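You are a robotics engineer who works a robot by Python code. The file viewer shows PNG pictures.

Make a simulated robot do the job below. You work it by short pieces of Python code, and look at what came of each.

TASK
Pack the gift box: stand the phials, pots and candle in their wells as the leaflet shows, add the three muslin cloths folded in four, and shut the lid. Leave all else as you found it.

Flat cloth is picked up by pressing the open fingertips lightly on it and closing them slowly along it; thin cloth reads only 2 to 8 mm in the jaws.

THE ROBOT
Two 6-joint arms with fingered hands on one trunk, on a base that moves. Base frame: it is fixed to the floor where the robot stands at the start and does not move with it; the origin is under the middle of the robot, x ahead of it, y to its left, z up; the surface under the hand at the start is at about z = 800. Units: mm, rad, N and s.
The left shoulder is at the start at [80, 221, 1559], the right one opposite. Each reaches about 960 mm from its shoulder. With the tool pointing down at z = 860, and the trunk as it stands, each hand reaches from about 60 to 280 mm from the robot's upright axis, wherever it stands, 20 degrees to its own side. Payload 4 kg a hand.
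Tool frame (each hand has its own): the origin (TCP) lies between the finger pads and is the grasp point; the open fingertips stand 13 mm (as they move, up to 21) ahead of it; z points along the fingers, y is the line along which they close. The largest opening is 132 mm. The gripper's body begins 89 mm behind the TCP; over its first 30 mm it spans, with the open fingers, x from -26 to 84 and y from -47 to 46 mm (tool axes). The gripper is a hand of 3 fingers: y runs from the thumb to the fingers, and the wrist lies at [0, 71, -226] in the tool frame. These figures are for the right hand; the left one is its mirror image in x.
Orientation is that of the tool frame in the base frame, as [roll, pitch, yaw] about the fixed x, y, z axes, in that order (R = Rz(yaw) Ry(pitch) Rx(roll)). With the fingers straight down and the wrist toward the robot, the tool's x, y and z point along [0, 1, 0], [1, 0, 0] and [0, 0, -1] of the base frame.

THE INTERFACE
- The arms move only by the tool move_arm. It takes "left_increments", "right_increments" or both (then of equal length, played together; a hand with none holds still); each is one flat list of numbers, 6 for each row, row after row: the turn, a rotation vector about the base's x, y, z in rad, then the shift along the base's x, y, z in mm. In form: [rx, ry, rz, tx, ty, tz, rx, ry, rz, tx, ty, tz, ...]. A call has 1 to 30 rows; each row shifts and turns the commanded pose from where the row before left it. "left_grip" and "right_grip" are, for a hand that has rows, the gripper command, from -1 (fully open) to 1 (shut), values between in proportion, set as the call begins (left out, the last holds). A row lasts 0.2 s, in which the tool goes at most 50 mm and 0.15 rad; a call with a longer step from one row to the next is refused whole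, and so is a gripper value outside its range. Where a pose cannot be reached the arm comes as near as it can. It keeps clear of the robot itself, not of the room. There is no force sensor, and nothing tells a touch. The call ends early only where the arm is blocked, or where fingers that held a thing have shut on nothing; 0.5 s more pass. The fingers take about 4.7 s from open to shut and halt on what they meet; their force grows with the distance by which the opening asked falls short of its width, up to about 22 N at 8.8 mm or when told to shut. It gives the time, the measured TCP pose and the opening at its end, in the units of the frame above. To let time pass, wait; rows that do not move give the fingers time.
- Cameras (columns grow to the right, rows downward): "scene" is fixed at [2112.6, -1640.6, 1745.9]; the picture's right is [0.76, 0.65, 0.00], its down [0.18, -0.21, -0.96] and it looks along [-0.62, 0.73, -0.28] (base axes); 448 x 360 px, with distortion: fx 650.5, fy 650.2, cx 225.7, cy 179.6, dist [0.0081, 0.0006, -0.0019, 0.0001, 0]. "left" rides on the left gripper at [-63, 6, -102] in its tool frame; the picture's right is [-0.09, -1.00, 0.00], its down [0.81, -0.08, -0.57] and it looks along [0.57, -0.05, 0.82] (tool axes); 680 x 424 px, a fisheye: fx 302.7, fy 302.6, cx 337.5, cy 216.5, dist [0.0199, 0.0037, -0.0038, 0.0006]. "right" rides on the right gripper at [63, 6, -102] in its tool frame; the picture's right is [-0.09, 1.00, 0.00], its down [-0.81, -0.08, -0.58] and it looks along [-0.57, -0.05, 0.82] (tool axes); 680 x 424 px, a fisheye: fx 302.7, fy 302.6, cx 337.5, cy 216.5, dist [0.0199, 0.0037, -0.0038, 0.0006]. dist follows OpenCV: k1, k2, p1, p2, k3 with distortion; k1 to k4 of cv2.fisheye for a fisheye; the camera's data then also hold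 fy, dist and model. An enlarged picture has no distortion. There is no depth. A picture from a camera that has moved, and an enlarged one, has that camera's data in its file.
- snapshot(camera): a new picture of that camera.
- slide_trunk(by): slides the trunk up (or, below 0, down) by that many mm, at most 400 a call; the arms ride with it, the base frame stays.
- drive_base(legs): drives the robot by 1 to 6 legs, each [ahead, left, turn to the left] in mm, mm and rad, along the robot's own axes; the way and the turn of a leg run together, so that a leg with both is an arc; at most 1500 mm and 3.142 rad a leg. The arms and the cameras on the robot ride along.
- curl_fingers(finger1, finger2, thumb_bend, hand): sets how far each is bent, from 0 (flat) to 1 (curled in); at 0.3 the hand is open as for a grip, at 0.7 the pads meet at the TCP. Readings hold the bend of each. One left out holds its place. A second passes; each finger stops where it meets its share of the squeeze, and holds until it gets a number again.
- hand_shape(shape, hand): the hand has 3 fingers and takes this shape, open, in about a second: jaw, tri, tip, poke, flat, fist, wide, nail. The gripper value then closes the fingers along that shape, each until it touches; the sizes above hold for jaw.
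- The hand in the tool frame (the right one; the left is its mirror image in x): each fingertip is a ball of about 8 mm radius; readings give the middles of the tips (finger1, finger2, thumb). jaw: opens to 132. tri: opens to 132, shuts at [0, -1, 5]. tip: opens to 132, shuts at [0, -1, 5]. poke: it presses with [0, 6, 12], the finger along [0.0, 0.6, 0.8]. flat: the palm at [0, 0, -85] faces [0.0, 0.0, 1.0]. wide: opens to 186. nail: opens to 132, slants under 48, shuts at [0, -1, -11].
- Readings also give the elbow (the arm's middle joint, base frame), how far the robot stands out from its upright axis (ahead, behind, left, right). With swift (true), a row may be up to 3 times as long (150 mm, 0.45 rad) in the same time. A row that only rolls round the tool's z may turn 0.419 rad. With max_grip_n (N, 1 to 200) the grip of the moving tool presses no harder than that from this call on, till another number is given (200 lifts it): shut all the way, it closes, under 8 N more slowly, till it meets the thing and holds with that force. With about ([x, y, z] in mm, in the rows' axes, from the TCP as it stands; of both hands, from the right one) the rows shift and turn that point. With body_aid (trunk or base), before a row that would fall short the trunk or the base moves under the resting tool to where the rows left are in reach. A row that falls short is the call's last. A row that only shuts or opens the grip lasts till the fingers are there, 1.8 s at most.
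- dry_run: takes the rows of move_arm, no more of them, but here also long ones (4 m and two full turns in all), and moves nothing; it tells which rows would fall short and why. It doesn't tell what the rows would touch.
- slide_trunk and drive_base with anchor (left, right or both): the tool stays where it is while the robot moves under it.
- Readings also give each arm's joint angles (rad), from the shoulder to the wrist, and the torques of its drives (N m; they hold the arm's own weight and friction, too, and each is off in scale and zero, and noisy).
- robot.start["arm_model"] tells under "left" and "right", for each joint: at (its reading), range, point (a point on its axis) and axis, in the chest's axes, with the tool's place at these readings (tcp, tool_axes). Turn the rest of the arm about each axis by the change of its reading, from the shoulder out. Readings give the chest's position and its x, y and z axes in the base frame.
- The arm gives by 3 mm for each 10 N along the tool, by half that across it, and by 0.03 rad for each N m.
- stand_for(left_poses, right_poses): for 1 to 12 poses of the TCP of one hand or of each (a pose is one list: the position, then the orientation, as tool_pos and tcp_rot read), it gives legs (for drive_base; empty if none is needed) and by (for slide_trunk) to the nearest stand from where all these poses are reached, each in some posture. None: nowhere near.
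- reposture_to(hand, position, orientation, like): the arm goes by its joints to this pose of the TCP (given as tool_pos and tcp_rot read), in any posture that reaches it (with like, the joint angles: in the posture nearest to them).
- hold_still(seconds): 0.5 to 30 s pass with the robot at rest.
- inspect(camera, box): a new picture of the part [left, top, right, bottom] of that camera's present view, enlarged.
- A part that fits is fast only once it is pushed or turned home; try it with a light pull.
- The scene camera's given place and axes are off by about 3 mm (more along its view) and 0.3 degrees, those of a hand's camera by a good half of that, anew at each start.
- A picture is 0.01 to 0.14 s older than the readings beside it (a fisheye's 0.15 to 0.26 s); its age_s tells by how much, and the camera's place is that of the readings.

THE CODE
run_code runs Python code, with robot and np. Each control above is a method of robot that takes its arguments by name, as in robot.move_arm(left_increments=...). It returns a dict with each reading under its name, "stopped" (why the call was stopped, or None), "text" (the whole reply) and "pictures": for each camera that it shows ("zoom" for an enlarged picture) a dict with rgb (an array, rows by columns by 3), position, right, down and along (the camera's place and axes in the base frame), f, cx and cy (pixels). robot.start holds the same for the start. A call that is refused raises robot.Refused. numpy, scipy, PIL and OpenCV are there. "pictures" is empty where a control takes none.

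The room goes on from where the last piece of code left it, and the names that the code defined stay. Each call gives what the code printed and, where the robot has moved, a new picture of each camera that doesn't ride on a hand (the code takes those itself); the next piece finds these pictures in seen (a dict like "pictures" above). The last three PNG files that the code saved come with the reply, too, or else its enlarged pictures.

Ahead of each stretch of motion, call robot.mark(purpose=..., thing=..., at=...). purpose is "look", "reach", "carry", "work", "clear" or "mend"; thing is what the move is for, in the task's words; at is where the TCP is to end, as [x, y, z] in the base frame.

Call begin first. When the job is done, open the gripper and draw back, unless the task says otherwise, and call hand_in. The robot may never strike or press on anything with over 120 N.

Request:
begin()

```text
The code runs in /workdir/runs/start0.
t: 0.0
left_tool_pos: [568.5, 399.3, 941.6]
left_tcp_rot: [-3.14, 0.0, 1.571]
left_opening: 131.9
left_shape: jaw
left_bend: [0.3, 0.3, 0.3]
left_fingertips: [[-11.9, 73.7, 4.4], [11.5, 73.6, 5.8], [0.0, -74.5, 4.2]]
left_joint angles: [0.311, 0.658, 0.0, 0.679, -0.216, -2.0, -0.332]
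left_joint torques: [-0.2, 17.88, 0.29, 5.92, 0.01, -0.68, 0.05]
left_elbow: [327.0, 300.0, 1286.0]
right_tool_pos: [600.9, -221.3, 942.7]
right_tcp_rot: [-3.142, 0.0, 1.567]
right_opening: 131.9
right_shape: jaw
right_bend: [0.3, 0.3, 0.3]
right_fingertips: [[12.8, 73.7, 4.9], [-12.0, 74.1, 5.2], [1.5, -75.1, 3.7]]
right_joint angles: [0.002, 0.679, 0.0, 0.644, 0.0, -2.018, 0.002]
right_joint torques: [2.1, 22.87, -2.74, 9.01, 0.29, -0.52, 0.34]
right_elbow: [345.0, -221.0, 1291.0]
trunk travel left (down, up): [-812.0, 28.0]
robot x, y, heading: [-2.7, 1.7, 0.001]
stands out: [730.0, 290.0, 450.0, 290.0]
chest position: [5.4, 0.7, 1559.2]
chest axes: [[1.0, 0.0, -0.0035], [0.0, 1.0, -0.0005], [0.0035, 0.0005, 1.0]]
at 0 s; pictures: scene
```

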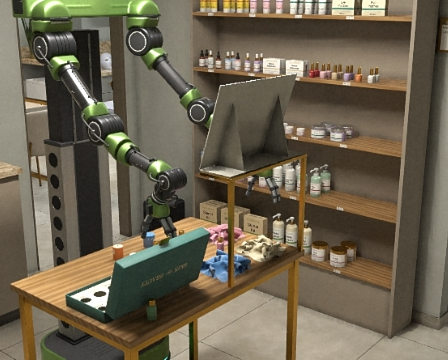

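```python
from PIL import Image
import os
print(robot.start.keys())
print(robot.start['arm_model'])
def save(p,name,scale=1):
    im=Image.fromarray(p['rgb'])
    if scale!=1: im=im.resize((int(im.width*scale),int(im.height*scale)),Image.LANCZOS)
    im.save(name)
L0=robot.snapshot(camera='left')['pictures']['left']
R0=robot.snapshot(camera='right')['pictures']['right']
r=robot.inspect(camera='scene',box=[40,180,310,360]); Z0=r['pictures']['zoom']
print({k:v for k,v in Z0.items() if k!='rgb'},Z0['rgb'].shape)
print({k:v for k,v in L0.items() if k!='rgb'})
save(L0,'L0.png',1.5);save(R0,'R0.png',1.5);save(Z0,'Z0.png')
```

```text
dict_keys(['stopped', 'text', 't', 'left_tool_pos', 'left_tcp_rot', 'left_opening', 'left_shape', 'left_bend', 'left_fingertips', 'left_joint angles', 'left_joint torques', 'left_elbow', 'right_tool_pos', 'right_tcp_rot', 'right_opening', 'right_shape', 'right_bend', 'right_fingertips', 'right_joint angles', 'right_joint torques', 'right_elbow', 'trunk travel left (down, up)', 'robot x, y, heading', 'stands out', 'chest position', 'chest axes', 'pictures', 'arm_model'])
{'left': {'at': [0.31015, 0.65781, 0.0, 0.67928, -0.21677, -1.9998, -0.33214], 'range': [[-1.8675, 1.8675], [-1.15192, 2.16421], [0.0, 0.0], [0.03491, 2.56563], [-2.86234, 2.86234], [-2.00713, 2.00713], [-3.00197, 3.00197]], 'point': [[74.2, 220.0, 104.1], [74.5, 220.1, 0.5], [140.4, 241.1, -88.3], [322.4, 299.3, -272.1], [415.7, 329.2, -334.1], [631.3, 398.2, -387.1], [586.6, 398.3, -441.0]], 'axis': [[-0.0035, -0.0005, 1.0], [0.3051, -0.9523, 0.0006], [0.0, 0.0, 0.0], [0.3051, -0.9523, 0.0006], [-0.9272, -0.297, 0.2283], [0.2513, -0.9451, -0.2088], [0.6383, -0.0003, 0.7698]], 'slides': [False, False, False, False, False, False, False], 'tcp': [561.9, 398.4, -613.2], 'tool_axes':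 [[-0.0003, 1.0, 0.0006], [1.0, 0.0003, 0.0058], [0.0058, 0.0006, -1.0]]}, 'right': {'at': [0.00192, 0.67928, 0.0, 0.64368, 0.0007, -2.01673, 0.00105], 'range': [[-1.8675, 1.8675], [-1.15192, 2.16421], [0.0, 0.0], [0.03491, 2.56563], [-2.86234, 2.86234], [-2.00713, 2.00713], [-3.00197, 3.00197]], 'point': [[74.2, -221.6, 103.9], [74.6, -221.6, 0.3], [145.5, -221.7, -87.0], [340.6, -221.9, -266.7], [437.6, -222.1, -330.0], [663.2, -222.5, -386.3], [618.7, -222.3, -440.3]], 'axis': [[0.0035, 0.0005, -1.0], [-0.0019, -1.0, -0.0005], [0.0, 0.0, 0.0], [-0.0019, -1.0, -0.0005], [0.9703, -0.0017, -0.242], [-0.002, -1.0, -0.0012], [-0.6369, 0.0022, -0.771]], 'slides': [False, False, False, False, False, False, False], 'tcp': [594.3, -222.2, -612.4], 'tool_axes': [[0.0029, 1.0, 0.0005], [1.0, -0.0029, 0.0077], [0.0077, 0.0005, -1.0]]}}
{'position': array([ 2112.6, -1640.6,  1745.9]), 'right': array([0.7625, 0.647 , 0.    ]), 'down': array([ 0.179 , -0.2109, -0.961 ]), 'along': array([-0.6217,  0.7328, -0.2766]), 'f': 1079.4, 'cx': 308.0, 'cy': 57.5, 'age_s': 0.094} (358, 448, 3)
{'position': array([ 574.4,  336.1, 1044.2]), 'right': array([-0.9957, -0.0928,  0.0027]), 'down': array([-0.0743,  0.8139,  0.5762]), 'along': array([-0.0556,  0.5736, -0.8173]), 'f': 302.7, 'cx': 337.5, 'cy': 216.5, 'fy': 302.6, 'dist': array([ 0.0199,  0.0037, -0.0038,  0.0006]), 'model': 'fisheye', 'age_s': 0.234}
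at 0 s; pictures: L0.png, R0.png, Z0.png
```

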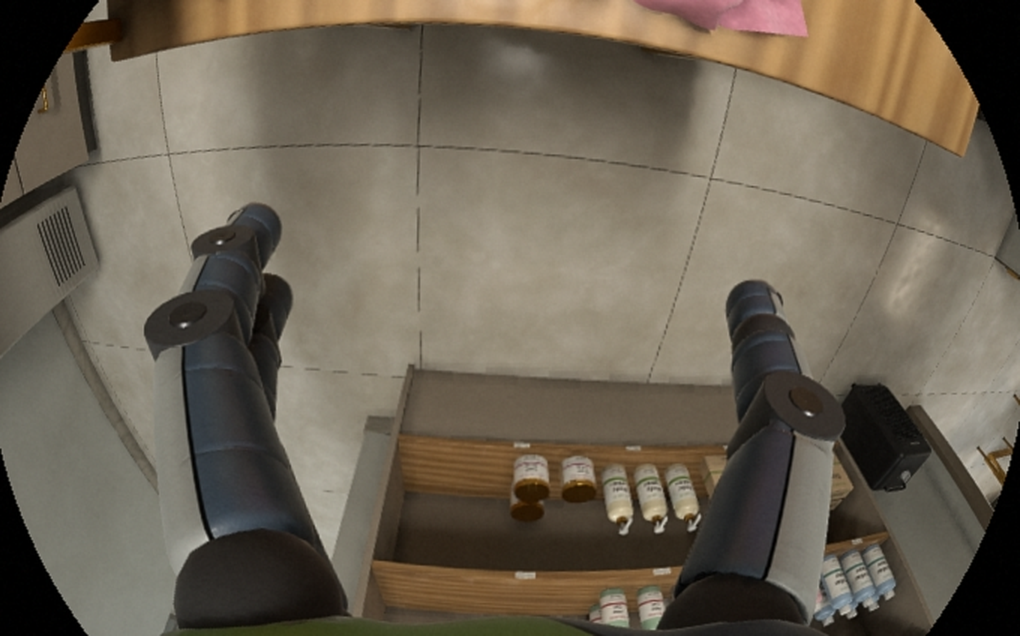

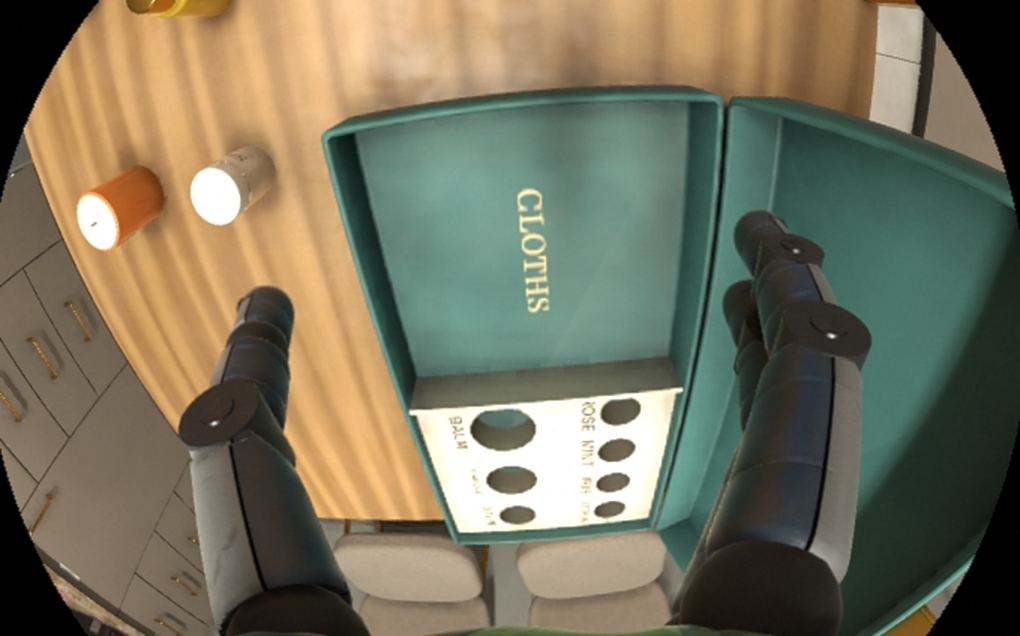

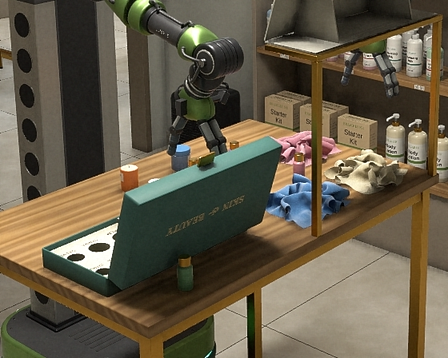

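```python
def zoom(cam,box,name=None,scale=1):
    p=robot.inspect(camera=cam,box=[int(b) for b in box])['pictures']['zoom']
    if name: save(p,name,scale)
    return p
Za=zoom('scene',[190,205,300,295],'a.png',2)
Zb=zoom('scene',[100,215,210,305],'b.png',2)
Zc=zoom('scene',[180,60,320,200],'c.png',2)
```

```text
at 0 s; pictures: a.png, b.png, c.png
```

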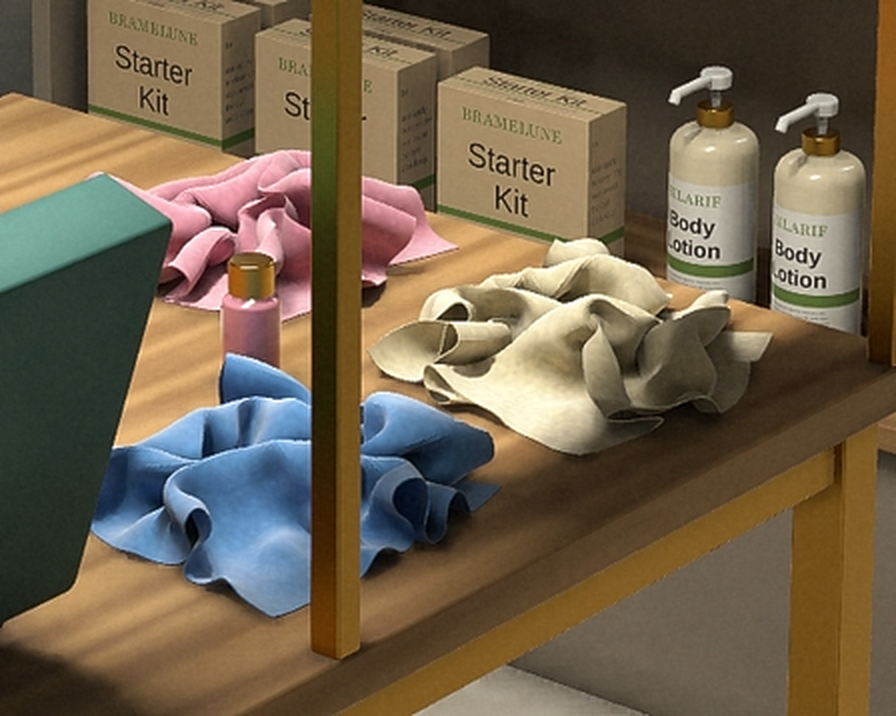

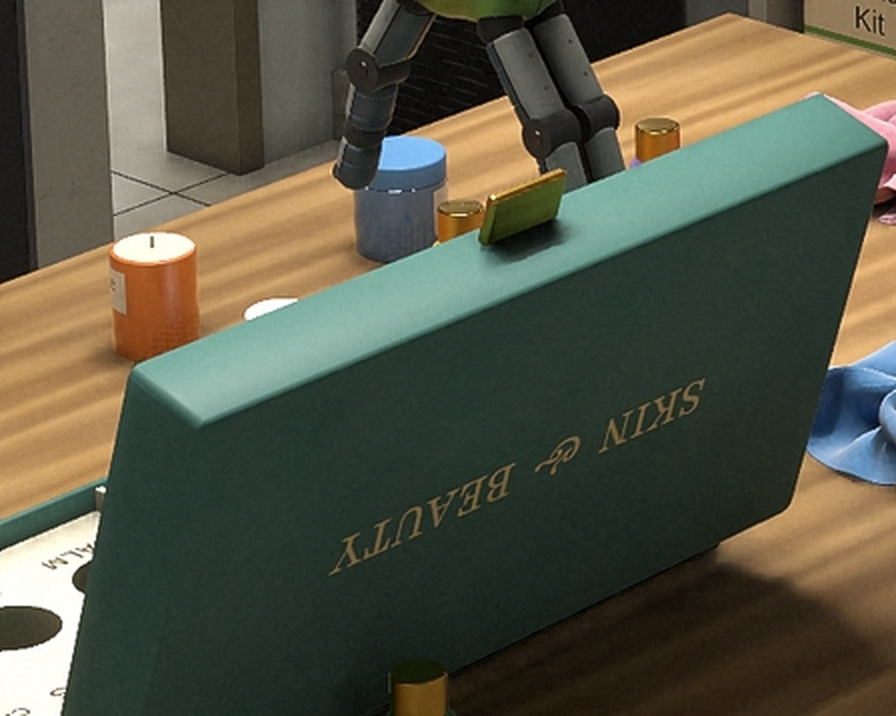

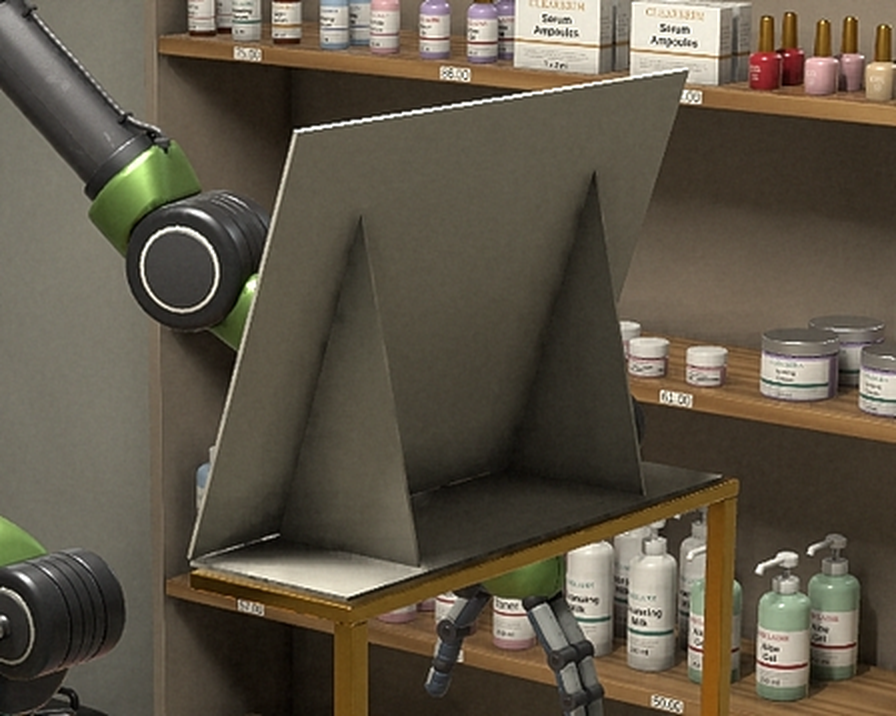

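```python
import cv2
from scipy.spatial.transform import Rotation as Rot
np.set_printoptions(precision=1,suppress=True,linewidth=160)
def ray(p,u,v):
    f=p['f'];fy=p.get('fy',f)
    if p.get('model')=='fisheye':
        K=np.array([[f,0,p['cx']],[0,fy,p['cy']],[0,0,1.]])
        x=(u-p['cx'])/f;y=(v-p['cy'])/fy
        td=np.hypot(x,y);th=td;k=p['dist']
        for i in range(20):
            t2=th*th
            th=th-(th*(1+k[0]*t2+k[1]*t2**2+k[2]*t2**3+k[3]*t2**4)-td)/(1+3*k[0]*t2+5*k[1]*t2**2+7*k[2]*t2**3+9*k[3]*t2**4)
        s=np.sin(th)/max(td,1e-9)
        d=np.array([x*s,y*s,np.cos(th)])
    else:
        if 'dist' in p:
            K=np.array([[f,0,p['cx']],[0,fy,p['cy']],[0,0,1.]])
            x,y=cv2.undistortPoints(np.array([[[u,v]]],float),K,np.array(p['dist'],float))[0,0]
        else: x=(u-p['cx'])/f;y=(v-p['cy'])/fy
        d=np.array([x,y,1.])
    w=d[0]*np.array(p['right'])+d[1]*np.array(p['down'])+d[2]*np.array(p['along'])
    return w/np.linalg.norm(w)
def onz(p,u,v,z,s=1):
    # s: the picture's scale as viewed
    if s!=1: u=(u+.5)/s-.5;v=(v+.5)/s-.5
    d=ray(p,u,v);o=np.array(p['position']);return o+d*(z-o[2])/d[2]
def proj(p,P):
    P=np.atleast_2d(np.array(P,float))-np.array(p['position'])
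    c=np.stack([P@np.array(p['right']),P@np.array(p['down']),P@np.array(p['along'])],1)
    f=p['f'];fy=p.get('fy',f)
    if p.get('model')=='fisheye':
        r=np.hypot(c[:,0],c[:,1]);th=np.arctan2(r,c[:,2]);k=p['dist'];t2=th*th
        td=th*(1+k[0]*t2+k[1]*t2**2+k[2]*t2**3+k[3]*t2**4)
        s=td/np.maximum(r,1e-9);x=c[:,0]*s;y=c[:,1]*s
    else:
        x=c[:,0]/c[:,2];y=c[:,1]/c[:,2]
        if 'dist' in p:
            k1,k2,p1,p2,k3=p['dist'];r2=x*x+y*y;g=1+k1*r2+k2*r2**2+k3*r2**3
            x,y=x*g+2*p1*x*y+p2*(r2+2*x*x),y*g+p1*(r2+2*y*y)+2*p2*x*y
    return np.stack([x*f+p['cx'],y*fy+p['cy']],1)
def tri(obs):
    A=np.zeros((3,3));b=np.zeros(3);rs=[]
    for o in obs:
        p,u,v=o[:3];s=o[3] if len(o)>3 else 1
        d=ray(p,(u+.5)/s-.5,(v+.5)/s-.5);c=np.array(p['position']);M=np.eye(3)-np.outer(d,d);A+=M;b+=M@c;rs.append((M,c))
    X=np.linalg.solve(A,b)
    return X,[round(float(np.linalg.norm(M@(X-c))),1) for M,c in rs]
S0=robot.start['pictures']['scene']
print('table corners (scene)')
for uv in [(10,285),(131,343),(304,251),(190,217)]: print(uv,onz(S0,*uv,800))
print('left cam table corners',onz(L0,965,156,800,1.5),onz(L0,112,60,800,1.5))
print('post foot',onz(Za,335,655,800,2),onz(Za,885,362,800,2))
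print('candle top',tri([(Zb,152,246,2),(R0,96,222,1.5)]))
print('white pot top',tri([(Zb,278,311,2),(R0,216,195,1.5)]))
print('candle base',onz(Zb,157,350,800,2),'blue pot',onz(Zb,400,250,800,2))
print('cloths: blue',onz(Za,280,520,800,2),'cream',onz(Za,580,370,800,2),'pink',onz(Za,280,250,800,2))
print('green phial',onz(Z0,185,288,800))
for uv in [(326,135),(722,95),(655,535),(455,541)]: print(onz(R0,*uv,845,1.5))
```

```text
table corners (scene)
(10, 285) [ 264. -582.  800.]
(131, 343) [ 857.6 -572.1  800. ]
(304, 251) [849.8 308.4 800. ]
(190, 217) [250.8 312.1 800. ]
left cam table corners [227.9 320.7 800. ] [822.8 327.6 800. ]
post foot [ 840.3 -114.9  800. ] [834.7 303.2 800. ]
candle top (array([ 361. , -193.9,  850.4]), [3.1, 3.1])
white pot top (array([ 454.3, -200.3,  844.1]), [2.4, 2.4])
candle base [ 370.1 -199.3  800. ] blue pot [365.4 -41.1 800. ]
cloths: blue [733.2 -24.9 800. ] cream [729.2 200.6 800. ] pink [516.7 228.8 800. ]
green phial [ 796.5 -435.1  800. ]
[ 522.5 -184.7  845. ]
[ 702.4 -181.1  845. ]
[ 710.  -551.2  845. ]
[ 524.  -533.4  845. ]
at 0 s; pictures: none, as the robot has not moved
```

```python
Ra=zoom('right',[260,240,470,380],'a.png',1.5)
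Rb=zoom('right',[30,80,210,190],'b.png',1.5)
Zd=zoom('scene',[55,260,175,350],'c.png',2)
print({k:v for k,v in Ra.items() if k!='rgb'},Ra['rgb'].shape)
# shelf
print(ray(Zc,350/2,610/2))
for uv in [(352,612),(737,487)]:
    d=ray(Zc,uv[0]/2,uv[1]/2);o=Zc['position'];print(o+d*(850-o[0])/d[0])
for uv in [(190,575),(295,130)]:
    d=ray(Zc,uv[0]/2,uv[1]/2);o=Zc['position'];print(o+d*(-125-o[1])/d[1])
for uv in [(687,70)]:
    d=ray(Zc,uv[0]/2,uv[1]/2);o=Zc['position'];print(o+d*(305-o[1])/d[1])
```

```text
{'position': array([ 607.7, -157.4, 1045.5]), 'right': array([ 1. , -0.1, -0. ]), 'down': array([-0.1, -0.8,  0.6]), 'along': array([-0.1, -0.6, -0.8]), 'f': 842.8, 'cx': 243.4, 'cy': 37.5, 'age_s': 0.242} (680, 680, 3)
[-0.6  0.7 -0.3]
[ 850.  -125.1 1178.1]
[ 850.   301.7 1176.7]
[ 714.5 -125.  1177.5]
[ 804.4 -125.  1470.7]
[ 794.4  305.  1466.6]
at 0 s; pictures: a.png, b.png, c.png
```

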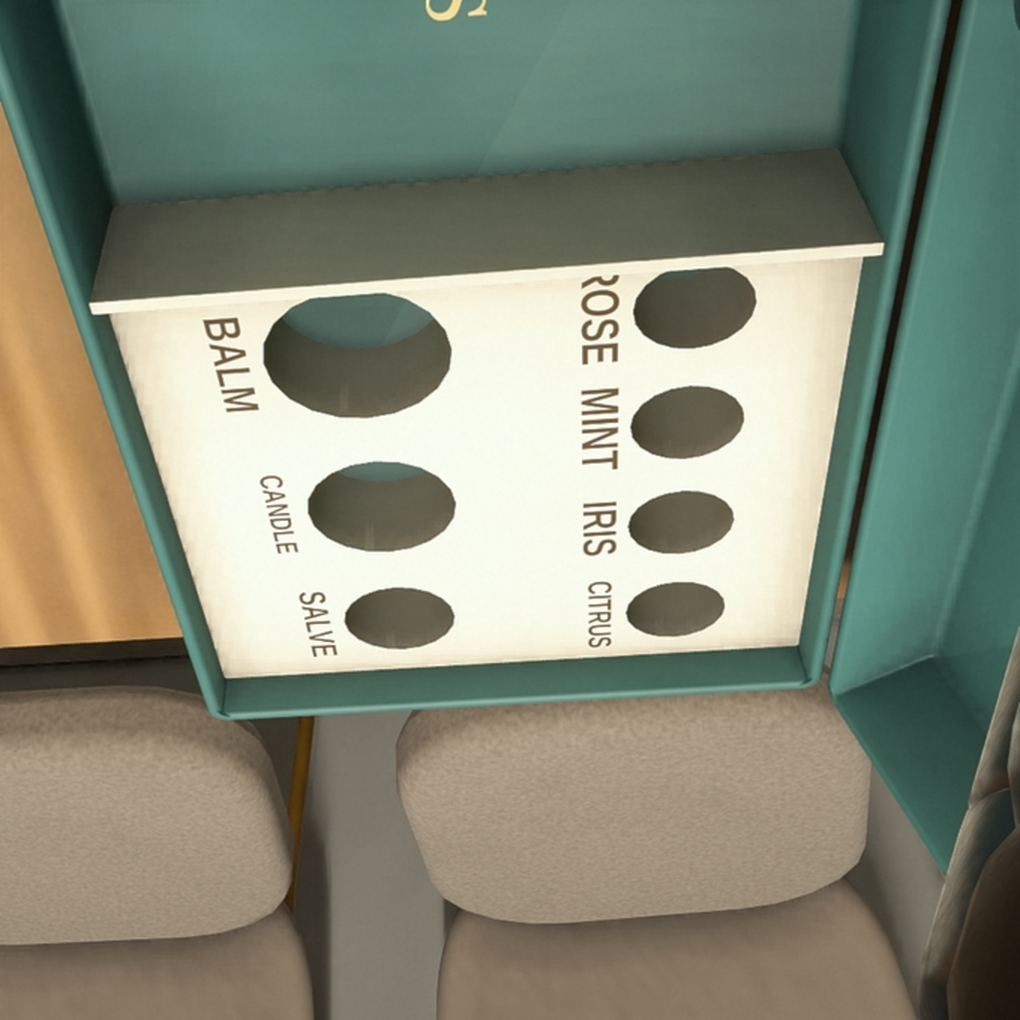

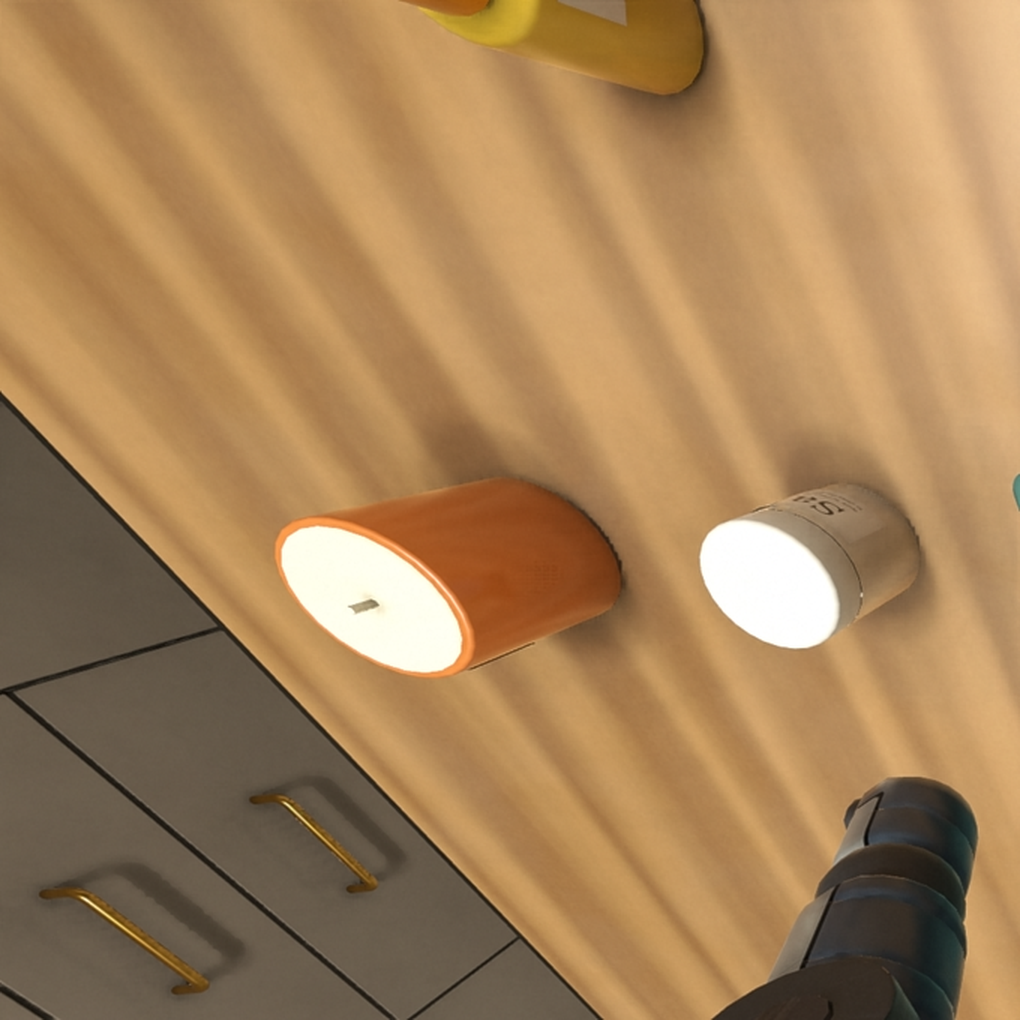

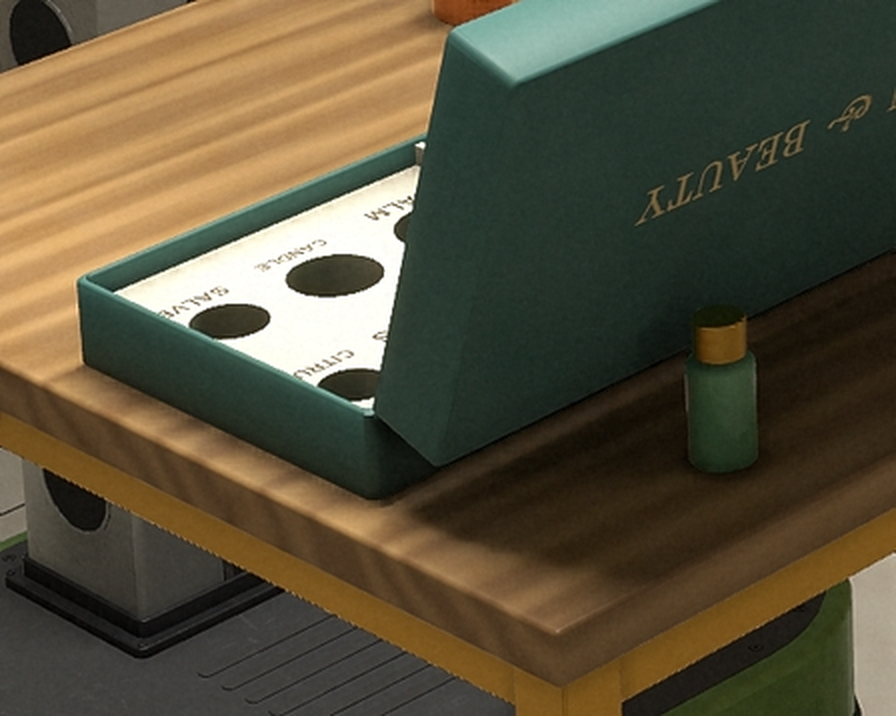

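```python
from scipy.optimize import least_squares
np.set_printoptions(precision=2,suppress=True,linewidth=170)
AM=robot.start['arm_model']
ST=dict(robot.start)
def rotm(a,t):
    a=np.array(a,float);n=np.linalg.norm(a)
    if n<1e-6: return np.eye(3)
    a=a/n;K=np.array([[0,-a[2],a[1]],[a[2],0,-a[0]],[-a[1],a[0],0]])
    return np.eye(3)+np.sin(t)*K+(1-np.cos(t))*K@K
def chest(st=None):
    st=st or ST
    return np.array(st['chest position'],float),np.array(st['chest axes'],float).T
def fk(h,q,ch=None,pts=False):
    m=AM[h];R=np.eye(3);t=np.zeros(3);P=[];A=[]
    for i in range(7):
        p=np.array(m['point'][i]);P.append(R@p+t);A.append(R@np.array(m['axis'][i]))
        Ri=rotm(m['axis'][i],q[i]-m['at'][i])
        t=t+R@(p-Ri@p);R=R@Ri
    c,C=ch or chest()
    pos=C@(R@np.array(m['tcp'])+t)+c;Rt=C@R@np.array(m['tool_axes']).T
    if pts: return pos,Rt,np.array([C@p+c for p in P]),np.array([C@a for a in A])
    return pos,Rt
IDX=[0,1,3,4,5,6]
def ik(h,pos,R,q0,ch=None,it=60,lim=True):
    q=np.array(q0,float);rg=np.array(AM[h]['range'])
    for k in range(it):
        p,Rt,P,A=fk(h,q,ch,True)
        e=np.r_[(pos-p)/300,Rot.from_matrix(R@Rt.T).as_rotvec()]
        if np.linalg.norm(e)<2e-4: break
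        J=np.array([np.r_[np.cross(A[i],p-P[i])/300,A[i]] for i in IDX]).T
        dq=J.T@np.linalg.solve(J@J.T+1e-3*np.eye(6),e)
        n=np.abs(dq).max()
        if n>.4: dq*=.4/n
        q[IDX]+=dq
        if lim: q=np.clip(q,rg[:,0],rg[:,1])
    return q,np.linalg.norm(e[:3])*300,np.linalg.norm(e[3:])
def Rrpy(r): return Rot.from_euler('xyz',r).as_matrix()
def rpy(R): return Rot.from_matrix(R).as_euler('xyz').tolist()
def Rz(a): return rotm([0,0,1],np.radians(a))
def Ry(a): return rotm([0,1,0],np.radians(a))
def Rx(a): return rotm([1,0,0],np.radians(a))
RD=np.array([[0,1,0],[1,0,0],[0,0,-1.]]).T
def RDn(yaw): return Rz(yaw)@RD   # yaw: heading of tool y (thumb->fingers), deg
for h in ['left','right']:
    p,R=fk(h,ST[h+'_joint angles']);print(p,ST[h+'_tool_pos'],rpy(R))
def margin(h,q):
    rg=np.array(AM[h]['range']);return min(min(q[i]-rg[i,0],rg[i,1]-q[i]) for i in IDX)
def iks(h,pos,R,ch=None):
    out=[]
    for s4 in (-1.5,0,1.5):
      for s5 in (-1,1):
        for s6 in (-2,0,2):
            q,ep,er=ik(h,np.array(pos,float),R,[0,.7,0,.8,s4,s5,s6],ch)
            if ep<1 and er<.01 and not any(np.abs(q-o).max()<.05 for o in out): out.append(q)
    return out
for yaw in range(-180,180,30):
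    print(yaw)
    for P in ([370,-200,840],[620,-450,850]):
        print('   ',P,[list(np.round(q[IDX],2)) for q in iks('right',P,RDn(yaw))])
```

```text
[565.03 399.04 943.86] [568.5, 399.3, 941.6] [3.1393393230678077, 0.0006009628273082601, 1.57227450668056]
[ 597.21 -222.1   944.86] [600.9, -221.3, 942.7] [3.1386206958869622, 0.0012871822032880509, 1.5672605237901984]
-180
    [370, -200, 840] [[np.float64(-0.09), np.float64(-0.36), np.float64(1.66), np.float64(-0.11), np.float64(-0.6), np.float64(-2.98)]]
    [620, -450, 850] [[np.float64(0.45), np.float64(0.57), np.float64(0.53), np.float64(0.59), np.float64(-0.53), np.float64(2.26)], [np.float64(0.45), np.float64(0.57), np.float64(0.53), np.float64(-2.55), np.float64(0.53), np.float64(-0.88)]]
-150
    [370, -200, 840] [[np.float64(0.06), np.float64(-0.34), np.float64(1.64), np.float64(-2.6), np.float64(0.77), np.float64(-0.88)], [np.float64(0.06), np.float64(-0.34), np.float64(1.64), np.float64(0.54), np.float64(-0.77), np.float64(2.26)]]
    [620, -450, 850] []
-120
    [370, -200, 840] [[np.float64(0.16), np.float64(-0.27), np.float64(1.59), np.float64(-2.42), np.float64(1.14), np.float64(-1.46)], [np.float64(0.16), np.float64(-0.27), np.float64(1.59), np.float64(0.72), np.float64(-1.14), np.float64(1.69)]]
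    [620, -450, 850] []
-90
    [370, -200, 840] [[np.float64(0.17), np.float64(-0.18), np.float64(1.51), np.float64(0.69), np.float64(-1.49), np.float64(1.29)], [np.float64(0.17), np.float64(-0.18), np.float64(1.51), np.float64(-2.45), np.float64(1.49), np.float64(-1.85)]]
    [620, -450, 850] []
-60
    [370, -200, 840] [[np.float64(0.12), np.float64(-0.09), np.float64(1.42), np.float64(0.55), np.float64(-1.77), np.float64(0.91)], [np.float64(0.12), np.float64(-0.09), np.float64(1.42), np.float64(-2.59), np.float64(1.77), np.float64(-2.23)]]
    [620, -450, 850] []
-30
    [370, -200, 840] [[np.float64(0.04), np.float64(-0.03), np.float64(1.36), np.float64(0.33), np.float64(-1.95), np.float64(0.51)], [np.float64(0.04), np.float64(-0.03), np.float64(1.36), np.float64(-2.81), np.float64(1.95), np.float64(-2.63)]]
    [620, -450, 850] []
0
    [370, -200, 840] []
    [620, -450, 850] []
30
    [370, -200, 840] [[np.float64(-0.16), np.float64(-0.01), np.float64(1.34), np.float64(-0.25), np.float64(-1.98), np.float64(-0.39)]]
    [620, -450, 850] []
60
    [370, -200, 840] [[np.float64(-0.25), np.float64(-0.07), np.float64(1.4), np.float64(-0.5), np.float64(-1.83), np.float64(-0.81)], [np.float64(-0.25), np.float64(-0.07), np.float64(1.4), np.float64(2.64), np.float64(1.83), np.float64(2.34)]]
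    [620, -450, 850] []
90
    [370, -200, 840] [[np.float64(-0.31), np.float64(-0.15), np.float64(1.49), np.float64(-0.66), np.float64(-1.58), np.float64(-1.19)], [np.float64(-0.31), np.float64(-0.15), np.float64(1.48), np.float64(2.48), np.float64(1.58), np.float64(1.96)]]
    [620, -450, 850] []
120
    [370, -200, 840] [[np.float64(-0.31), np.float64(-0.25), np.float64(1.57), np.float64(-0.73), np.float64(-1.25), np.float64(-1.57)], [np.float64(-0.31), np.float64(-0.25), np.float64(1.57), np.float64(2.42), np.float64(1.25), np.float64(1.57)]]
    [620, -450, 850] [[np.float64(0.32), np.float64(0.66), np.float64(0.36), np.float64(-0.81), np.float64(-0.63), np.float64(-1.84)], [np.float64(0.32), np.float64(0.66), np.float64(0.36), np.float64(2.33), np.float64(0.63), np.float64(1.31)]]
150
    [370, -200, 840] [[np.float64(-0.24), np.float64(-0.33), np.float64(1.63), np.float64(-0.62), np.float64(-0.86), np.float64(-2.07)], [np.float64(-0.24), np.float64(-0.33), np.float64(1.63), np.float64(2.52), np.float64(0.86), np.float64(1.07)]]
    [620, -450, 850] [[np.float64(0.38), np.float64(0.53), np.float64(0.6), np.float64(-0.21), np.float64(-0.44), np.float64(-2.85)]]
at 0 s; pictures: none, as the robot has not moved
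```

```python
np.set_printoptions(legacy='1.25')
def upd(r):
    for k,v in r.items():
        if k not in('pictures','text'): ST[k]=v
    return r
def pose(h): return np.array(ST[h+'_tool_pos'],float),Rrpy(ST[h+'_tcp_rot'])
# camera in tool frame, from the first pictures
CAM={}
for h,p in (('left',L0),('right',R0)):
    P,R=pose(h)
    CAM[h]=dict(pos=R.T@(np.array(p['position'])-P),right=R.T@p['right'],down=R.T@p['down'],along=R.T@p['along'])
    print(CAM[h])
def vcam(h,P,R):
    c=CAM[h];d={k:v for k,v in L0.items() if k!='rgb'}
    d.update(position=P+R@c['pos'],right=R@c['right'],down=R@c['down'],along=R@c['along']);return d
LEAF=np.array([[715,-125,1178],[715,305,1178],[800,305,1468],[800,-125,1468.]])
qL=np.array(ST['left_joint angles'])
rng=np.random.default_rng(0);rg=np.array(AM['left']['range'])
best=[]
for k in range(60000):
    q=qL+rng.normal(size=7)*np.array([.4,.6,0,.7,.9,.9,.9])
    if margin('left',q)<.15: continue
    P,R=fk('left',q)
    if P[0]>520 or P[2]<1000 or P[1]<50 or P[0]<250: continue
    uv=proj(vcam('left',P,R),LEAF)
    if uv[:,0].min()<190 or uv[:,0].max()>490 or uv[:,1].min()<15 or uv[:,1].max()>380: continue
    best.append((np.linalg.norm(q-qL),q,P,R,uv))
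best.sort(key=lambda t:t[0])
for b in best[:8]: print(round(b[0],2),b[1],b[2],'z',b[3][:,2],'y',b[3][:,1],b[4].round().tolist())
```

```text
{'pos': array([ -63.2 ,    5.72, -102.61]), 'right': array([-0.09, -1.  , -0.  ]), 'down': array([ 0.81, -0.08, -0.58]), 'along': array([ 0.57, -0.05,  0.82])}
{'pos': array([  63.93,    6.6 , -102.8 ]), 'right': array([-0.09,  1.  ,  0.  ]), 'down': array([-0.81, -0.07, -0.57]), 'along': array([-0.57, -0.05,  0.82])}
at 0 s; pictures: none, as the robot has not moved
```

```python
best=[]
for x in (330,400,470):
 for y in (200,300,380):
  for z in (1100,1200,1300):
   for az in (-75,-60,-45,-30):
    for tilt in (45,60,75,90):
     for roll in (0,-30,-60,-90):
        R=Rz(az)@Ry(-tilt)@RDn(roll);P=np.array([x,y,z],float)
        uv=proj(vcam('left',P,R),LEAF)
        if uv[:,0].min()<170 or uv[:,0].max()>510 or uv[:,1].min()<10 or uv[:,1].max()>400: continue
        q,ep,er=ik('left',P,R,qL,it=25)
        if ep>2 or er>.02: continue
        best.append((np.linalg.norm(q-qL),q,(x,y,z,az,tilt,roll),uv,margin('left',q)))
best.sort(key=lambda t:t[0]);print(len(best))
for b in best[:20]: print(round(b[0],2),b[1],b[2],b[3].round().tolist(),round(b[4],2))
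```

```text
213
2.23 [ 0.56  0.    0.    2.25  1.01 -2.01 -1.03] (470, 200, 1300, -60, 90, 0) [[406.0, 105.0], [421.0, 389.0], [197.0, 367.0], [244.0, 125.0]] 0.0
2.29 [ 0.54 -0.15  0.    2.41  0.88 -1.84 -0.89] (470, 200, 1300, -45, 90, 0) [[416.0, 44.0], [417.0, 334.0], [208.0, 308.0], [246.0, 62.0]] 0.15
2.34 [ 0.41 -0.12  0.    2.56  0.47 -1.8  -1.24] (470, 200, 1300, -45, 75, -30) [[330.0, 33.0], [492.0, 276.0], [300.0, 366.0], [201.0, 141.0]] 0.01
2.36 [ 0.74  0.14  0.    2.25  0.8  -2.   -1.6 ] (470, 300, 1300, -60, 75, -30) [[333.0, 63.0], [480.0, 249.0], [293.0, 360.0], [225.0, 160.0]] 0.01
2.39 [ 0.89  0.13  0.    1.92  0.77 -1.84 -1.94] (470, 380, 1200, -60, 75, -30) [[275.0, 68.0], [376.0, 236.0], [225.0, 337.0], [185.0, 160.0]] 0.17
2.41 [ 0.74 -0.01  0.    2.09  0.73 -1.77 -1.82] (470, 300, 1200, -60, 75, -30) [[287.0, 87.0], [408.0, 292.0], [240.0, 382.0], [189.0, 183.0]] 0.24
2.41 [ 0.94  0.21  0.    1.96  1.07 -1.9  -1.71] (470, 380, 1300, -60, 90, -30) [[383.0, 19.0], [489.0, 194.0], [307.0, 280.0], [278.0, 101.0]] 0.1
2.42 [ 0.85  0.26  0.    1.75  0.81 -1.95 -2.12] (470, 380, 1200, -75, 75, -30) [[307.0, 127.0], [403.0, 284.0], [244.0, 386.0], [219.0, 214.0]] 0.06
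2.43 [ 0.98 -0.22  0.    2.15  0.94 -1.94 -1.4 ] (400, 300, 1200, -45, 90, 0) [[352.0, 23.0], [338.0, 253.0], [176.0, 241.0], [218.0, 47.0]] 0.06
2.46 [ 0.89  0.26  0.    1.58  1.03 -1.91 -2.11] (470, 380, 1200, -75, 90, -30) [[367.0, 99.0], [432.0, 275.0], [267.0, 345.0], [272.0, 175.0]] 0.1
2.47 [ 0.94  0.11  0.    1.77  1.01 -1.76 -1.96] (470, 380, 1200, -60, 90, -30) [[339.0, 38.0], [414.0, 222.0], [257.0, 295.0], [243.0, 119.0]] 0.25
2.47 [ 0.77  0.11  0.    1.78  1.03 -1.83 -2.01] (470, 300, 1200, -75, 90, -30) [[374.0, 117.0], [451.0, 338.0], [268.0, 391.0], [271.0, 197.0]] 0.17
2.5 [ 0.71 -0.44  0.    2.32  0.88 -1.71 -1.29] (400, 200, 1200, -45, 90, 0) [[350.0, 62.0], [333.0, 322.0], [171.0, 296.0], [207.0, 83.0]] 0.25
2.5 [ 0.81 -0.05  0.    1.96  0.98 -1.67 -1.87] (470, 300, 1200, -60, 90, -30) [[348.0, 57.0], [435.0, 284.0], [263.0, 340.0], [244.0, 143.0]] 0.34
2.53 [ 0.57 -0.22  0.    2.12  0.9  -1.48 -1.74] (470, 200, 1200, -60, 90, -30) [[362.0, 89.0], [460.0, 370.0], [274.0, 399.0], [246.0, 178.0]] 0.44
2.54 [ 0.71 -0.32  0.    2.55  0.95 -1.93 -1.  ] (400, 200, 1300, -45, 90, 0) [[405.0, 69.0], [401.0, 325.0], [222.0, 303.0], [252.0, 83.0]] 0.02
2.54 [ 0.77  0.09  0.    1.51  0.98 -1.68 -2.25] (470, 300, 1100, -75, 90, -30) [[328.0, 137.0], [363.0, 362.0], [222.0, 395.0], [237.0, 212.0]] 0.33
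2.54 [ 0.89  0.26  0.    1.29  0.96 -1.75 -2.36] (470, 380, 1100, -75, 90, -30) [[325.0, 117.0], [353.0, 300.0], [223.0, 353.0], [241.0, 189.0]] 0.26
2.54 [ 0.94  0.1   0.    1.5   0.98 -1.6  -2.2 ] (470, 380, 1100, -60, 90, -30) [[295.0, 58.0], [339.0, 249.0], [215.0, 307.0], [212.0, 137.0]] 0.41
2.57 [ 0.51 -0.38  0.    2.25  0.76 -1.23 -1.56] (470, 200, 1200, -45, 90, -30) [[335.0, 31.0], [444.0, 313.0], [270.0, 347.0], [217.0, 128.0]] 0.32
at 0 s; pictures: none, as the robot has not moved
```

```python
from scipy.spatial.transform import Slerp
CMD={h:pose(h) for h in('left','right')}
def dense(start,wps,blend=40,n=60):
    # polyline of poses with rounded corners -> dense samples
    Ps=[np.array(start[0],float)]+[np.array(w[0],float) for w in wps]
    Rs=[start[1]]
    for w in wps: Rs.append(w[1] if w[1] is not None else Rs[-1])
    sl=Slerp(np.arange(len(Rs)),Rot.from_matrix(Rs))
    def at(t):
        i=min(int(t),len(Ps)-2);return Ps[i]+(Ps[i+1]-Ps[i])*(t-i)
    ts=np.linspace(0,len(Ps)-1,n*(len(Ps)-1)+1);out=np.array([at(t) for t in ts])
    for i in range(1,len(Ps)-1):
        b=wps[i-1][2] if len(wps[i-1])>2 else blend
        la=np.linalg.norm(Ps[i]-Ps[i-1]);lb=np.linalg.norm(Ps[i+1]-Ps[i])
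        if b<=0 or la<1 or lb<1: continue
        fa=min(b/la,.45);fb=min(b/lb,.45);A=at(i-fa);B=at(i+fb)
        for k,t in enumerate(ts):
            if i-fa<t<i+fb:
                u=(t-(i-fa))/(fa+fb);out[k]=(1-u)**2*A+2*u*(1-u)*Ps[i]+u*u*B
    return out,sl(ts),ts
def cost(Pd,Rd,v,w):
    dp=np.linalg.norm(np.diff(Pd,axis=0),axis=1);dr=(Rd[1:]*Rd[:-1].inv()).magnitude()
    return np.maximum(dp/v,dr/w)+1e-9
def resample(Pd,Rd,c,n,ease=True):
    s=np.r_[0,np.cumsum(c)];s/=s[-1]
    if ease and n>=4:
        wt=np.ones(n);wt[0]=wt[-1]=.5
    else: wt=np.ones(n)
    u=np.clip(np.cumsum(wt)/wt.sum(),0,1)
    k=np.interp(u,s,np.arange(len(s)))
    P=np.stack([np.interp(k,np.arange(len(s)),Pd[:,j]) for j in range(3)],1)
    return list(zip(P,Slerp(np.arange(len(s)),Rd)(k).as_matrix()))
def plan(paths,v=40,w=.13,blend=40,nmin=1,start=None):
    D={h:dense((start or {}).get(h) or pose(h),paths[h],blend) for h in paths}
    C={h:cost(D[h][0],D[h][1],v,w) for h in paths}
    if len(paths)==2 and len(paths['left'])==len(paths['right']):
        c=np.maximum(C['left'],C['right']);C={h:c for h in C}
    n=max(int(np.ceil(max(c.sum() for c in C.values())-1e-6)),1)
    if n>=3: n+=1
    n=max(n,nmin)
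    return {h:resample(D[h][0],D[h][1],C[h],n) for h in paths}
def torows(h,seq,start=None):
    P,R=start or pose(h);rows=[]
    for p,r in seq:
        rows.append(np.r_[Rot.from_matrix(r@R.T).as_rotvec(),p-P]);P,R=p,r
    return np.array(rows)
def chk(h,seq,q0=None,ch=None,verbose=True):
    q=np.array(q0 if q0 is not None else ST[h+'_joint angles']);mm=9;bad=[];mj=0;qs=[]
    for i,(p,r) in enumerate(seq):
        q2,ep,er=ik(h,p,r,q,ch);mj=max(mj,np.abs(q2-q).max());q=q2;qs.append(q)
        mm=min(mm,margin(h,q))
        if ep>2 or er>.02: bad.append((i,round(ep),round(er,2)))
    if verbose: print(h,'rows',len(seq),'min margin %.2f'%mm,'max joint step %.2f'%mj,'bad',bad[:6],'q_end',q[IDX])
    return qs,bad
def dry(pl):
    kw={h+'_increments':torows(h,pl[h])[:30].ravel().tolist() for h in pl}
    print(robot.dry_run(**kw)['text'])
def run(pl,grip=None,quiet=False,**kw0):
    rows={h:torows(h,pl[h]) for h in pl};n=len(next(iter(rows.values())))
    nch=int(np.ceil(n/30));b=np.linspace(0,n,nch+1).round().astype(int)
    for a0,a1 in zip(b[:-1],b[1:]):
        kw={h+'_increments':rows[h][a0:a1].ravel().tolist() for h in pl};kw.update(kw0)
        if grip and a0==0:
            for h,g in grip.items(): kw[h+'_grip']=float(g)
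        r=upd(robot.move_arm(**kw))
        if r['stopped']: print('STOPPED',r['stopped']);break
    if not quiet:
        for h in pl:
            P,R=pose(h);print(h,'t',r['t'],'at',P,'err',P-pl[h][-1][0],'rot err %.3f'%Rot.from_matrix(R@pl[h][-1][1].T).magnitude(),'open',r[h+'_opening'],'q',np.array(r[h+'_joint angles'])[IDX])
    return r
def snap(c,name=None,scale=1.5):
    p=robot.snapshot(camera=c)['pictures'][c]
    if name: save(p,name,scale)
    return p
Pl=np.array([450,300,1170.]);Rl=Rz(-55)@Ry(-70)@RDn(-30)
print(proj(vcam('left',Pl,Rl),LEAF))
pl=plan({'left':[(Pl,Rl)]});qs,_=chk('left',pl['left']);print(fk('left',qs[-1],pts=True)[2]);dry(pl)
```

```text
[[246.3   93.42]
 [369.1  296.12]
 [218.91 386.  ]
 [154.21 192.31]]
left rows 16 min margin 0.00 max joint step 0.27 bad [(0, 5, 0.02), (1, 14, 0.06), (2, 15, 0.07), (3, 12, 0.05), (4, 5, 0.02)] q_end [ 0.75 -0.12  2.16  0.61 -1.71 -1.83]
[[  79.96  220.75 1662.93]
 [  79.89  220.77 1559.33]
 [  70.48  211.94 1447.51]
 [  75.96  217.05 1182.49]
 [ 159.99  295.29 1198.64]
 [ 311.41  436.22 1304.76]
 [ 351.1   418.83 1249.76]]
left hand would fall short: row 1, 2, 3, 4, 5, 6, 7, 8, 9, 10, 11, 12, 13, 14, 15 (row 1: joint 5 at its end (1 is at the shoulder); short by 6.0 mm and 0.035 rad; another posture of the arm reaches the last pose; with body_aid the robot looks for a place from which the rows are in reach)
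left fingertips at the last pose, as now bent (base frame): [[423.0, 252.0, 1224.0], [443.0, 261.0, 1235.0], [468.0, 336.0, 1109.0]]
at 0 s; pictures: scene
```

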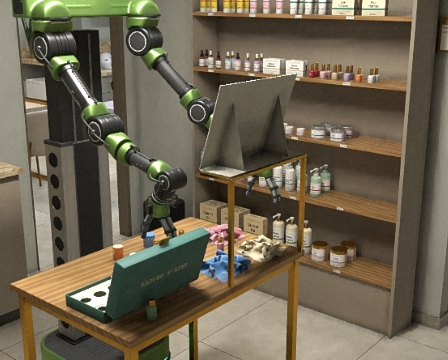

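```python
def jpath(h,P,R,seed=None,n=12,start=None,q0=None,ch=None):
    # waypoints along a joint-space line to the pose
    P0,R0_=start or pose(h)
    qa,_,_=ik(h,P0,R0_,q0 if q0 is not None else ST[h+'_joint angles'],ch,lim=False)
    qb,ep,er=ik(h,np.array(P,float),R,seed if seed is not None else qa,ch)
    assert ep<2 and er<.02,(ep,er,qb)
    out=[]
    for u in np.linspace(0,1,n+1)[1:-1]:
        p,r=fk(h,qa+(qb-qa)*u,ch);out.append((p,Rot.from_matrix(r).as_matrix(),0))
    return out+[(np.array(P,float),R)]
Pl=np.array([450,300,1170.]);Rl=Rz(-55)@Ry(-75)@RDn(-30)
pl=plan({'left':jpath('left',Pl,Rl)});qs,_=chk('left',pl['left']);print(np.array([p for p,r in pl['left']]).round());dry(pl)
```

```text
left rows 17 min margin 0.04 max joint step 0.10 bad [] q_end [ 0.78 -0.13  2.12  0.7  -1.68 -1.85]
[[ 570.  397.  940.]
 [ 574.  391.  938.]
 [ 576.  386.  940.]
 [ 578.  381.  946.]
 [ 577.  376.  954.]
 [ 575.  372.  966.]
 [ 572.  367.  979.]
 [ 565.  362.  996.]
 [ 557.  357. 1014.]
 [ 548.  352. 1033.]
 [ 536.  346. 1053.]
 [ 523.  339. 1074.]
 [ 508.  332. 1095.]
 [ 492.  324. 1117.]
 [ 476.  315. 1138.]
 [ 459.  305. 1159.]
 [ 450.  300. 1170.]]
every row is in reach
left fingertips at the last pose, as now bent (base frame): [[421.0, 256.0, 1226.0], [439.0, 265.0, 1238.0], [471.0, 331.0, 1108.0]]
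at 0 s; pictures: scene
```

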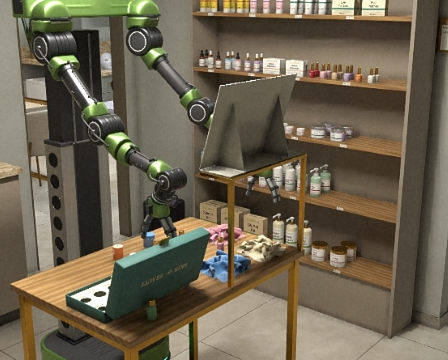

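```python
robot.mark(purpose='look',thing='leaflet',at=Pl.tolist())
run(pl)
L1=snap('left','a.png')
uv=proj(L1,LEAF);print(uv)
L1z=zoom('left',[uv[:,0].min()-10,uv[:,1].min()-10,uv[:,0].max()+10,min(424,uv[:,1].max()+10)],'b.png',1.5)
```

```text
left t 4.8 at [ 448.1  299.3 1171.6] err [-1.9 -0.7  1.6] rot err 0.003 open 131.9 q [ 0.79 -0.14  2.14  0.7  -1.69 -1.85]
[[266.97  83.23]
 [379.52 291.38]
 [227.31 371.15]
 [172.96 178.01]]
at 5 s; pictures: scene, a.png, b.png
```

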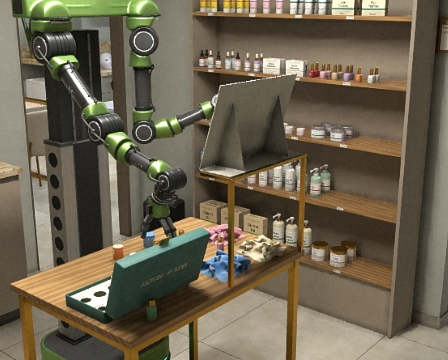

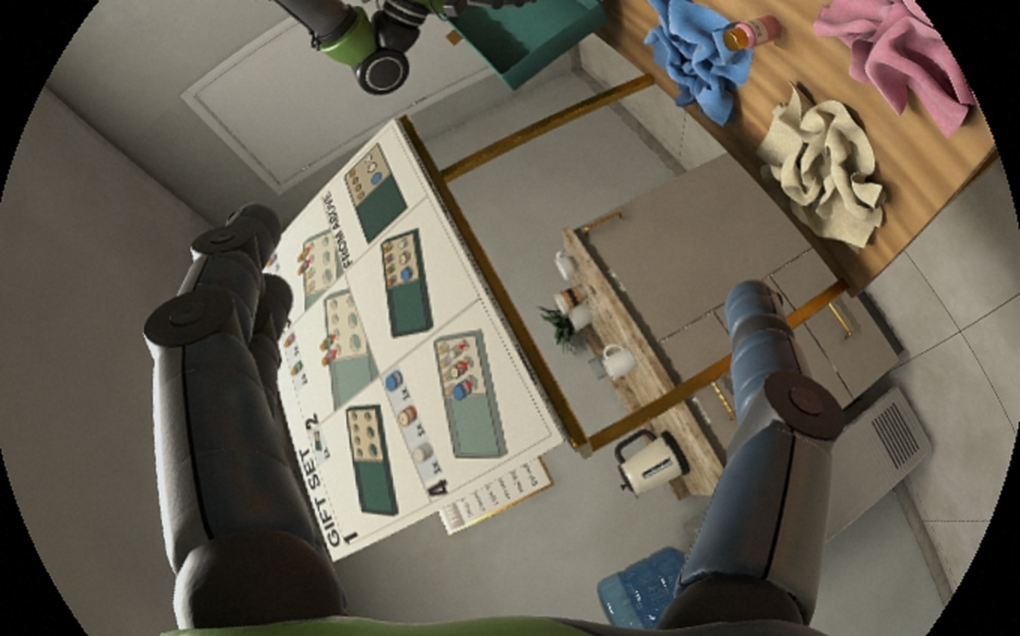

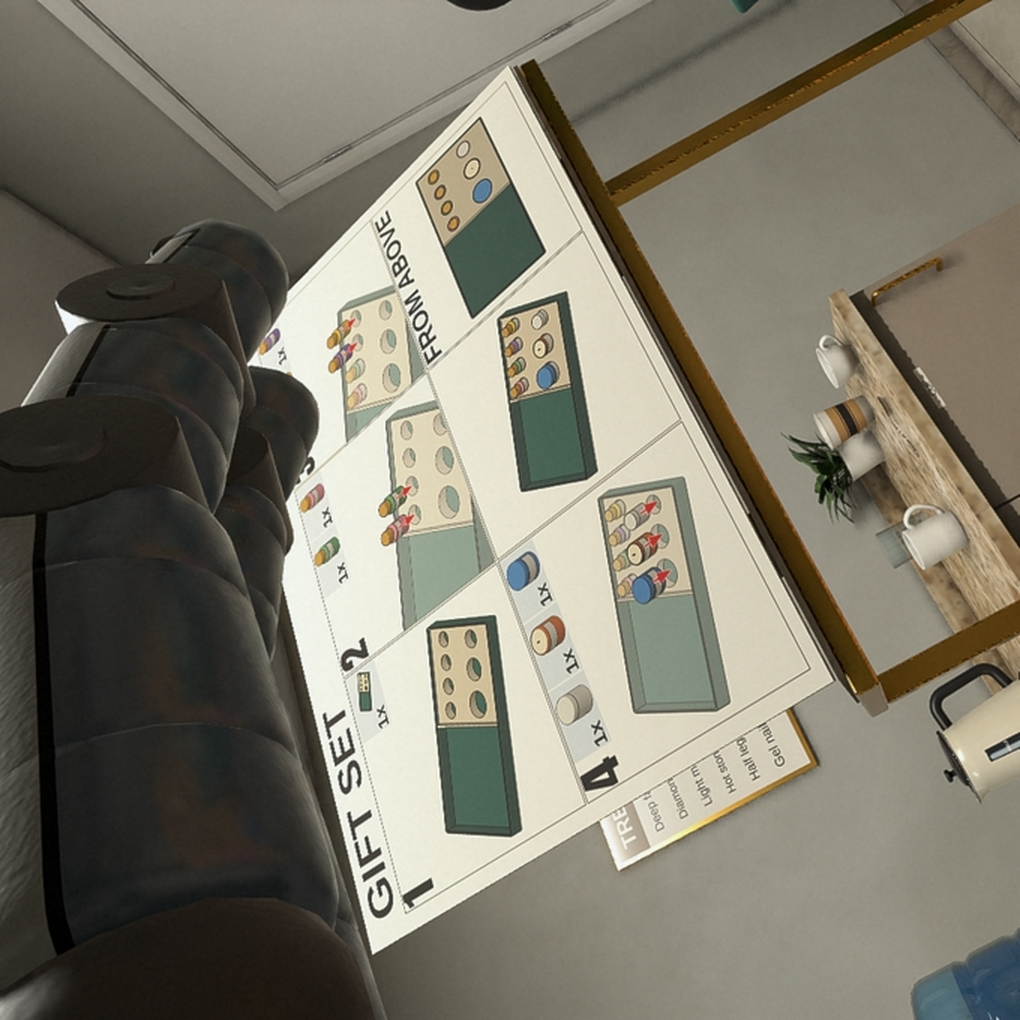

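```python
def rect(pics,O,U,V,W,H,s):
    # plane O+u*U+v*V, s px per mm; later pictures overwrite earlier ones
    uu,vv=np.meshgrid(np.arange(int(W*s))/s,np.arange(int(H*s))/s)
    P=np.array(O,float)+uu.reshape(-1,1)*np.array(U,float)+vv.reshape(-1,1)*np.array(V,float)
    out=np.zeros(uu.shape+(3,),np.uint8)
    for p in pics:
        uv=proj(p,P).reshape(uu.shape+(2,)).astype(np.float32);h,w=p['rgb'].shape[:2]
        front=((P-np.array(p['position']))@np.array(p['along'])>0).reshape(uu.shape)
        m=(uv[...,0]>=0)&(uv[...,0]<=w-1)&(uv[...,1]>=0)&(uv[...,1]<=h-1)&front
        im=cv2.remap(p['rgb'],uv[...,0],uv[...,1],cv2.INTER_CUBIC);out[m]=im[m]
    return out
zs=[L1z]+[zoom('left',b) for b in ([170,70,290,190],[170,160,290,280],[240,130,360,250],[260,210,380,330],[190,260,310,380])]
V=LEAF[0]-LEAF[3];V/=np.linalg.norm(V)
im=rect(zs,LEAF[2]+[0,10,0]-V*15,[0,-1,0],V,460,330,3);Image.fromarray(im).save('a.png')
Lc=zoom('left',[420,0,670,180],'b.png',1.5)
```

```text
at 5 s; pictures: a.png, b.png
```

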